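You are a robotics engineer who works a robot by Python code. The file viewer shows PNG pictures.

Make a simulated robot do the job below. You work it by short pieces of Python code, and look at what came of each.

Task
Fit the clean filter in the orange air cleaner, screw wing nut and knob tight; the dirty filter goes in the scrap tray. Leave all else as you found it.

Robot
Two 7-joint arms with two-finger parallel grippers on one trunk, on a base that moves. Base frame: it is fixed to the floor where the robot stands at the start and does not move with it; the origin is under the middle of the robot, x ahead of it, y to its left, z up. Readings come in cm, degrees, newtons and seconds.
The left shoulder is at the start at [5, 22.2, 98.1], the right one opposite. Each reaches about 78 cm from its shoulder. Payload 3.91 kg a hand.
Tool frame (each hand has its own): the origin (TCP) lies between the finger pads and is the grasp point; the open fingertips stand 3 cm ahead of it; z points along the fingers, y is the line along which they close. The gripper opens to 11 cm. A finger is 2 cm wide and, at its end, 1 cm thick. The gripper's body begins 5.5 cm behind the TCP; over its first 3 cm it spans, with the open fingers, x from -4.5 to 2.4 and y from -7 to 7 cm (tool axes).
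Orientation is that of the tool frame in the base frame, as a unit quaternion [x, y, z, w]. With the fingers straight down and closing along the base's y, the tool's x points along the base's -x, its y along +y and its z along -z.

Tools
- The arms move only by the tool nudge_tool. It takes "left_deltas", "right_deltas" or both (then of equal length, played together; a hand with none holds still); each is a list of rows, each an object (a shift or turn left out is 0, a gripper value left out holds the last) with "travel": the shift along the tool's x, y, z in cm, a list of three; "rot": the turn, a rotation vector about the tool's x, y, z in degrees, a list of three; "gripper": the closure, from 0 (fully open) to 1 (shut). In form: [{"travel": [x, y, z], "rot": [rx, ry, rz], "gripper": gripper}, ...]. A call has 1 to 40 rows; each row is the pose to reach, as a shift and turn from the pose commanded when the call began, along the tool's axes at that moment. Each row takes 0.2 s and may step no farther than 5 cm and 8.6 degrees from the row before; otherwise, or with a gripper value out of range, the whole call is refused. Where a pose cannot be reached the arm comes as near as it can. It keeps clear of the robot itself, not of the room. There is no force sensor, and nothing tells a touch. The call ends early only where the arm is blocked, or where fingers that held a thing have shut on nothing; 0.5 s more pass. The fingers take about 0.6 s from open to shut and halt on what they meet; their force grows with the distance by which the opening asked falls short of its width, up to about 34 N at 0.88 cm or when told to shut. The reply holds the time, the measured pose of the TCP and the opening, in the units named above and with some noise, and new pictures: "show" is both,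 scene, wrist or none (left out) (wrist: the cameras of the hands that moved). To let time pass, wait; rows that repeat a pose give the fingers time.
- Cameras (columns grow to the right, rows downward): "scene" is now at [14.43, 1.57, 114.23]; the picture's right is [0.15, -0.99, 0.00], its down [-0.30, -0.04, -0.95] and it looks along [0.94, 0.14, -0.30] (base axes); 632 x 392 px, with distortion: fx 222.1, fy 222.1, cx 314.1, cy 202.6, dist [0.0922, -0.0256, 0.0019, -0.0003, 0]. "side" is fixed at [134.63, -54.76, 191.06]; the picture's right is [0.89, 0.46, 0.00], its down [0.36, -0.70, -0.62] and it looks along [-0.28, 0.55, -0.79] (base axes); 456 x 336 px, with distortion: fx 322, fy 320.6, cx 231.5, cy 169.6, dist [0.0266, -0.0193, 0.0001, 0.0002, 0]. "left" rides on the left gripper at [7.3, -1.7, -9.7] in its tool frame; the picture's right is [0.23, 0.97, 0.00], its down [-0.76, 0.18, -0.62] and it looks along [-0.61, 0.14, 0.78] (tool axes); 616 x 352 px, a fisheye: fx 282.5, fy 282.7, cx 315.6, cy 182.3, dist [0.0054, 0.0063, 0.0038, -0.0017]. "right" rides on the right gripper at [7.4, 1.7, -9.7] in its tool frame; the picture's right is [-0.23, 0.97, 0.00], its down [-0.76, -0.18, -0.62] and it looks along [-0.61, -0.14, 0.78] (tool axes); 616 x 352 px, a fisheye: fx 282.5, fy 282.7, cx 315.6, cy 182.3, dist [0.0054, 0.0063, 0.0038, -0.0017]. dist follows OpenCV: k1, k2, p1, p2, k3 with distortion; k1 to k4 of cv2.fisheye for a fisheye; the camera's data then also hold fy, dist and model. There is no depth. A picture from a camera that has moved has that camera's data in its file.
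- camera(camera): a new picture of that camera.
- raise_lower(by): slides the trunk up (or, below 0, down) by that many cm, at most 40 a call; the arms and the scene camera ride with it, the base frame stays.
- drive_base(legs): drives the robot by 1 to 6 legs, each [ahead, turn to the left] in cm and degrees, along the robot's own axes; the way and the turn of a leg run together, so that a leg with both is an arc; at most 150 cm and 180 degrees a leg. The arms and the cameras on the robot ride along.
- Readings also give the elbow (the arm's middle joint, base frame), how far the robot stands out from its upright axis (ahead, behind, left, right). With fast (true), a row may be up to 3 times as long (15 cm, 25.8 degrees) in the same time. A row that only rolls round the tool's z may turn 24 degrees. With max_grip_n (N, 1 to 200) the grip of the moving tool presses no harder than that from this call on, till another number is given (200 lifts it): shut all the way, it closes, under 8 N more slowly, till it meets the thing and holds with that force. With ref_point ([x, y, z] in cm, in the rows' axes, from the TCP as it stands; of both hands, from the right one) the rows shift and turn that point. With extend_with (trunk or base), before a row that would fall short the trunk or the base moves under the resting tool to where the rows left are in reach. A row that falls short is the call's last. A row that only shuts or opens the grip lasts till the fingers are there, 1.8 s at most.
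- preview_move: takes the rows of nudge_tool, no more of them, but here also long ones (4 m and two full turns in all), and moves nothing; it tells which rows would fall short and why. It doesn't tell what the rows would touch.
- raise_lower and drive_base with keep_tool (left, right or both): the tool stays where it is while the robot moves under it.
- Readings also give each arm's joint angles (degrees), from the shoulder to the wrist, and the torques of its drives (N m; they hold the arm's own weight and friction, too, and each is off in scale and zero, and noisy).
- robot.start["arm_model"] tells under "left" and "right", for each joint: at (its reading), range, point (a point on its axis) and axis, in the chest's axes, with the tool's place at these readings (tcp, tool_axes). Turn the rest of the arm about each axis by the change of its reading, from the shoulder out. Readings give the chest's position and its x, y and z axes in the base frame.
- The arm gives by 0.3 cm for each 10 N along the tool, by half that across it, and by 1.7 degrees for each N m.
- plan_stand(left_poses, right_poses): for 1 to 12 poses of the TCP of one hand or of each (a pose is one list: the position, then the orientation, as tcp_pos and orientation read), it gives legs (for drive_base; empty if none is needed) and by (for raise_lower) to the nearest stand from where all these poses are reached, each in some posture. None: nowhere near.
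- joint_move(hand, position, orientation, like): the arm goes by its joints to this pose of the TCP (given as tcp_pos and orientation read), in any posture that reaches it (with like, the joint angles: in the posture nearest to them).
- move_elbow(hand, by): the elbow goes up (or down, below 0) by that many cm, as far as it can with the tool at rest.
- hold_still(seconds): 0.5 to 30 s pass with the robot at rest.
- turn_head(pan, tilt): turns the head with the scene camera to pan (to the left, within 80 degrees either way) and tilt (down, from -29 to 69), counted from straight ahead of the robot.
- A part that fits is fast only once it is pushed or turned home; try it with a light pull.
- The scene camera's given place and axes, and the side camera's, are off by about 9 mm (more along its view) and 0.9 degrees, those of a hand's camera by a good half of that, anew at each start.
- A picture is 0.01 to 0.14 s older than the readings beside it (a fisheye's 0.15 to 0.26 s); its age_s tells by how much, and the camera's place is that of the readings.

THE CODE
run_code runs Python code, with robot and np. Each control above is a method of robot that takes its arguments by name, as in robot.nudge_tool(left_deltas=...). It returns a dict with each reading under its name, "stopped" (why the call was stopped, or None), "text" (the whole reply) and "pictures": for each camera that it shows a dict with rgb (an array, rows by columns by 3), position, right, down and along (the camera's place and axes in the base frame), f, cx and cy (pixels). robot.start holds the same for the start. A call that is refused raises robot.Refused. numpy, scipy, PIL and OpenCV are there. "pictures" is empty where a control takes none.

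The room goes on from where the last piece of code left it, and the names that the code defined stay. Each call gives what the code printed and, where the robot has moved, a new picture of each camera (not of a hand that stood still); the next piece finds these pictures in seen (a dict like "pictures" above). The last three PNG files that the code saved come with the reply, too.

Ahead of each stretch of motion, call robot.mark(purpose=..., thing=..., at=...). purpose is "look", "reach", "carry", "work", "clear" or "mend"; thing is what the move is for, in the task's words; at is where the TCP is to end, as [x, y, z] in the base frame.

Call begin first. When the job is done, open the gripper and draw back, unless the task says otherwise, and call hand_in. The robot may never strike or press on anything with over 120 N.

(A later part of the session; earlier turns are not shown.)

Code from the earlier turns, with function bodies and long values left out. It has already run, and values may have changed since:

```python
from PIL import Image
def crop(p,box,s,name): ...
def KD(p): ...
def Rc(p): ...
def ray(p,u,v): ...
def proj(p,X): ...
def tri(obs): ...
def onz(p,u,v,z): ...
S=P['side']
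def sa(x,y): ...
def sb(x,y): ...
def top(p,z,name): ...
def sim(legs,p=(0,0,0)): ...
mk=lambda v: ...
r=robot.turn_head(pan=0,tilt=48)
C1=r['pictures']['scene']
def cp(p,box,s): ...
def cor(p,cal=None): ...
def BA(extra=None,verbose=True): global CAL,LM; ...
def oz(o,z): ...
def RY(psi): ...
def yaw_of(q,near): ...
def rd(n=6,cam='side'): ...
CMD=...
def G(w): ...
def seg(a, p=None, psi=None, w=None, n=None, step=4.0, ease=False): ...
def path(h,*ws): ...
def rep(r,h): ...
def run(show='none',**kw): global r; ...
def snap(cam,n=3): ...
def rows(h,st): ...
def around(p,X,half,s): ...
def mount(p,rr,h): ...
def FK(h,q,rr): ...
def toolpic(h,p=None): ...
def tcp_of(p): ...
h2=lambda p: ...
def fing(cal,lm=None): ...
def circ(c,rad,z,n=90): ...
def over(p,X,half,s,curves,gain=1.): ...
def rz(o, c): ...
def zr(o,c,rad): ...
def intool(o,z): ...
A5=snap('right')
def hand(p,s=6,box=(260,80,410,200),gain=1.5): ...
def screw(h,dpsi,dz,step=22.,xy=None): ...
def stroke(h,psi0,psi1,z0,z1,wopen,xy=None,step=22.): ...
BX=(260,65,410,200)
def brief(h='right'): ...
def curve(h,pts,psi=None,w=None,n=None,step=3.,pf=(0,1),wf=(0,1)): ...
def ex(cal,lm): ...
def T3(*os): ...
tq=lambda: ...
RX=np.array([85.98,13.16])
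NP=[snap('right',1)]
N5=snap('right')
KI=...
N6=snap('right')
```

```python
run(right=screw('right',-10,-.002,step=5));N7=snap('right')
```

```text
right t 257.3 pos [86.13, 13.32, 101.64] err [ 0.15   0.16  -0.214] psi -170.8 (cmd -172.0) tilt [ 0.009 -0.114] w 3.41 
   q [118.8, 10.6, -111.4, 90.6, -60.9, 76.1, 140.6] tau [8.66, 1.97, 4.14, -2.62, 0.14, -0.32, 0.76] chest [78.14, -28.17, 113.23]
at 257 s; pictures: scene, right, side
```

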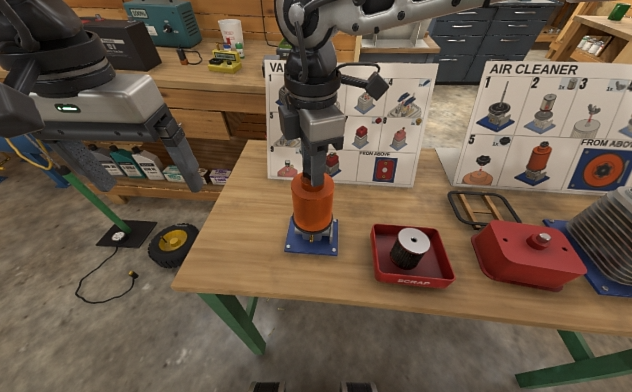

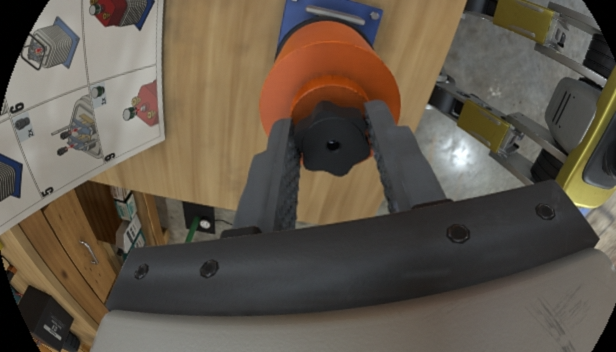

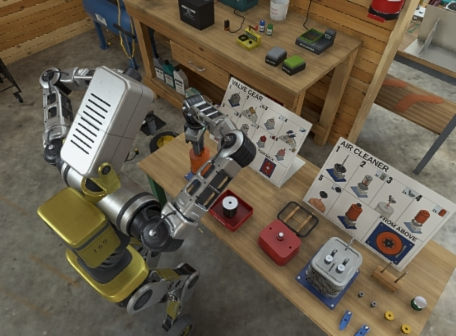

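```python
robot.mark(purpose='clear',thing='knob',at=[102,5,113])
s0=path('right',dict(w=6.5));sv=dict(CMD['right']);CMD['right']=dict(sv,g=s0[-1][2])
st=s0+curve('right',[[*RX,106.5],[92,10.5,111.5],[102,5,113]],psi=-110,w=11,n=10,pf=(.25,1));CMD['right']=sv
t=robot.preview_move(right_deltas=rows('right',st))['text'];print(t)
if 'short' not in t:
    run(right=st);CE=snap('scene');LE=snap('left');SE=snap('side')
    Image.fromarray(np.hstack([hand(C1,8,(270,150,355,260),1.3),hand(CE,8,(270,150,355,260),1.3)])).save('a.png')
    Image.fromarray(np.vstack([hand(C1,2.5,(160,50,632,330),1.),hand(CE,2.5,(160,50,632,330),1.)])).save('b.png')
    Image.fromarray(np.hstack([hand(S,2.4,(130,60,456,336),1.),hand(SE,2.4,(130,60,456,336),1.)])).save('c.png')
```

```text
every row is in reach
right t 260.2 pos [102.02, 4.83, 112.86] err [ 0.02 -0.17 -0.14] psi -109.6 (cmd -110.0) tilt [-0.226  0.121] w 10.99 
   q [126.4, 45.1, -97.6, 108.5, -59.9, 99.1, 72.7] tau [6.09, -1.56, 3.99, -2.04, -0.04, 0.01, 0.08] chest [78.12, -28.17, 113.22]
at 260 s; pictures: scene, right, side, a.png, b.png, c.png
```

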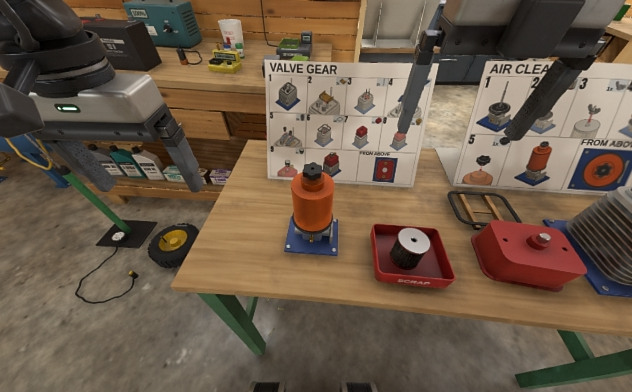

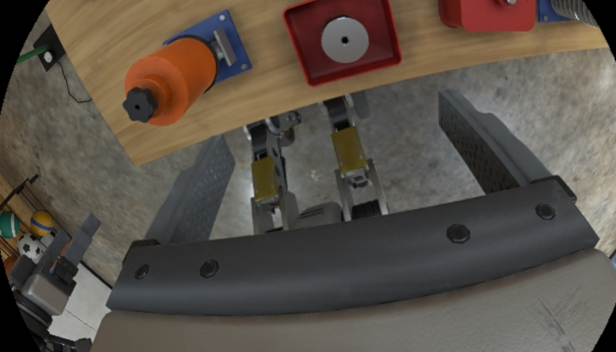

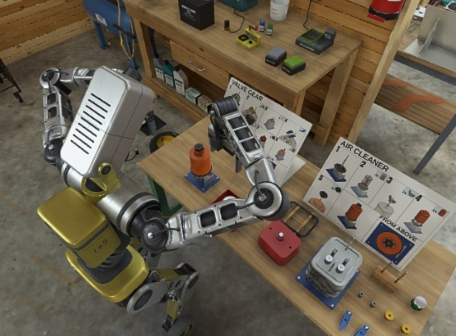

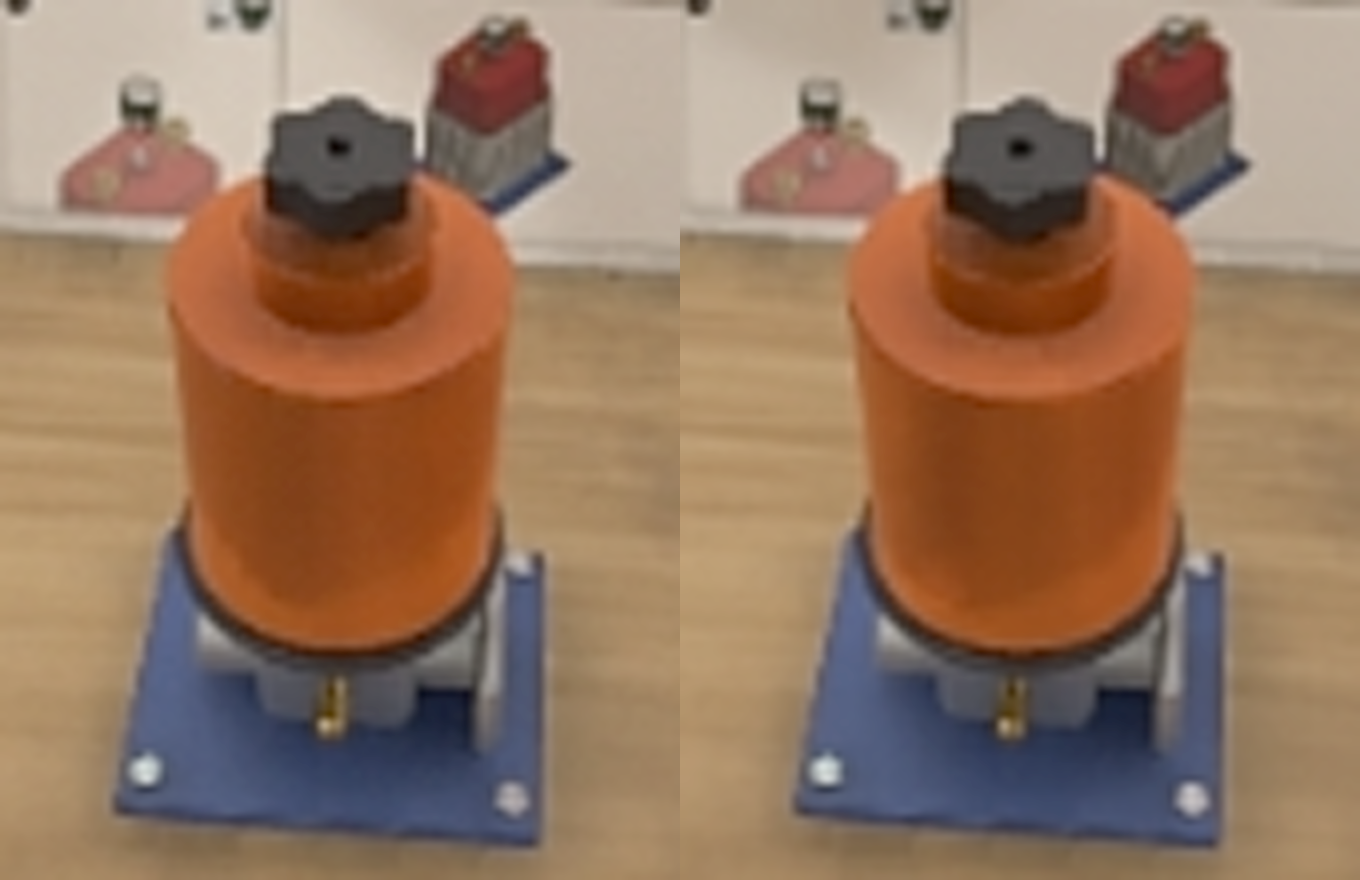

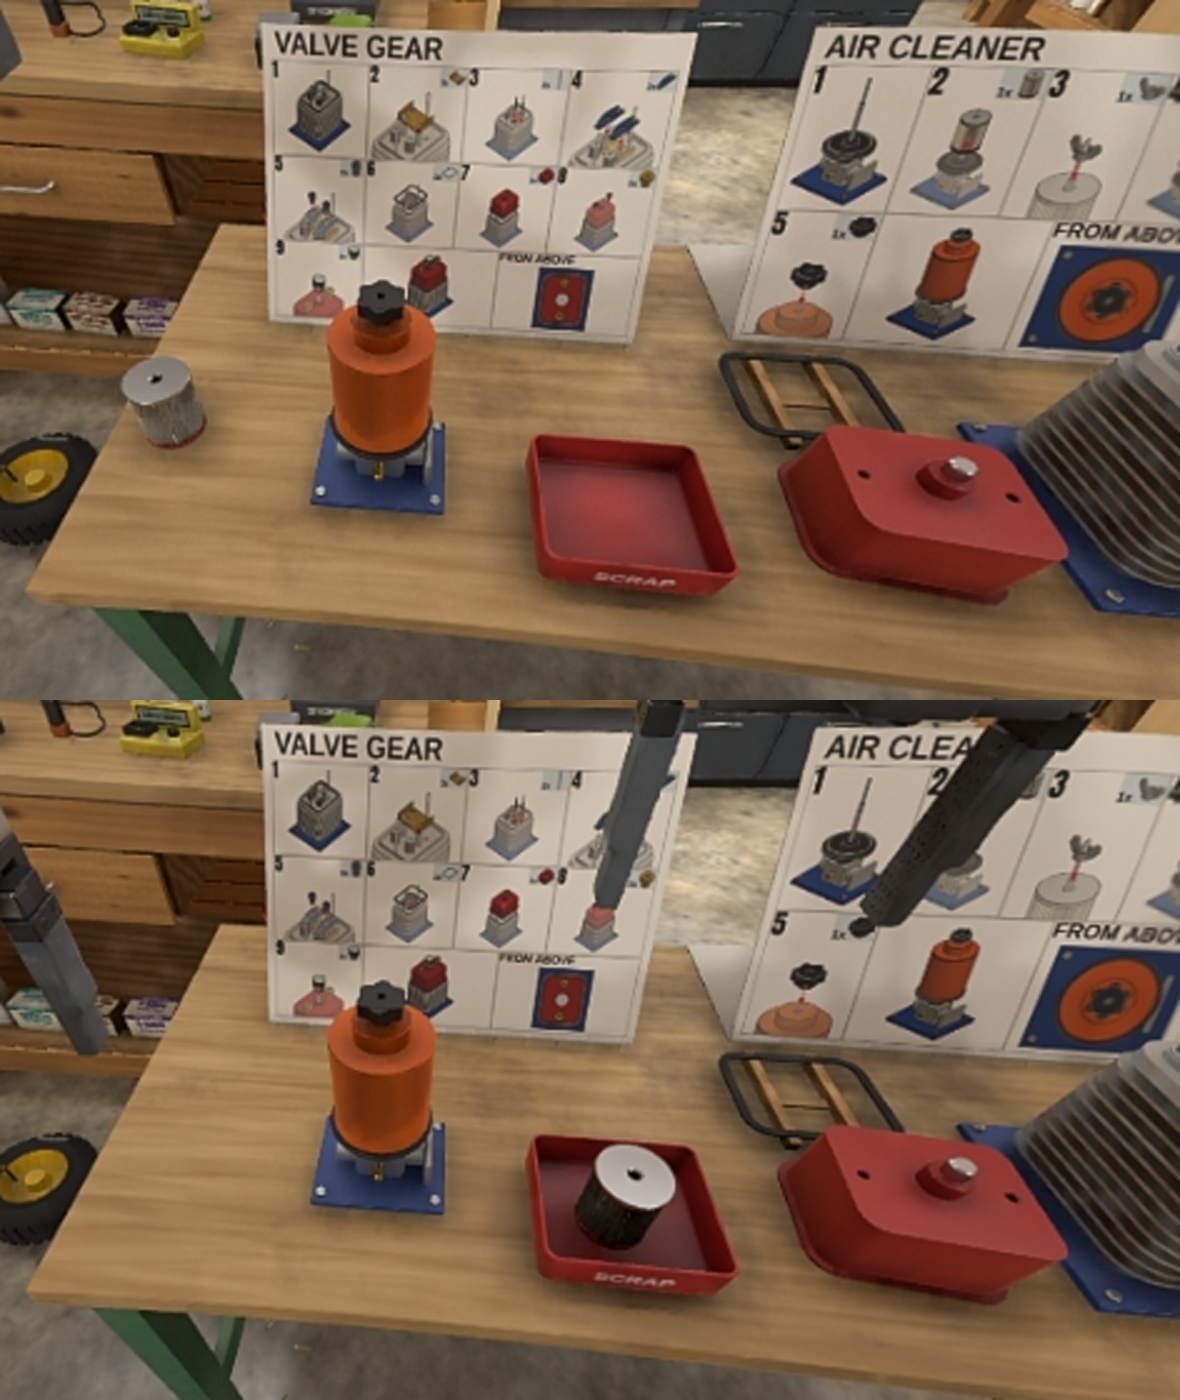

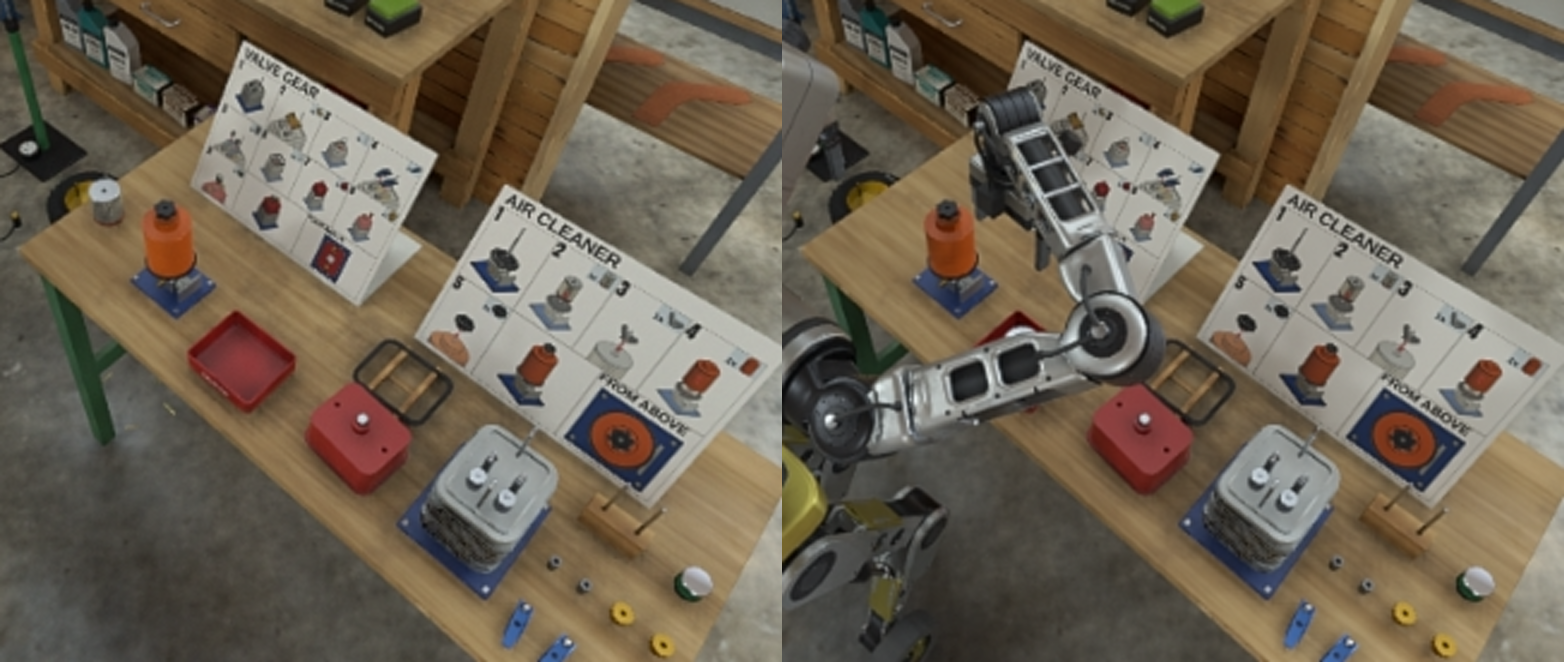

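Request:
hand_in()

```text
Handed in.
```

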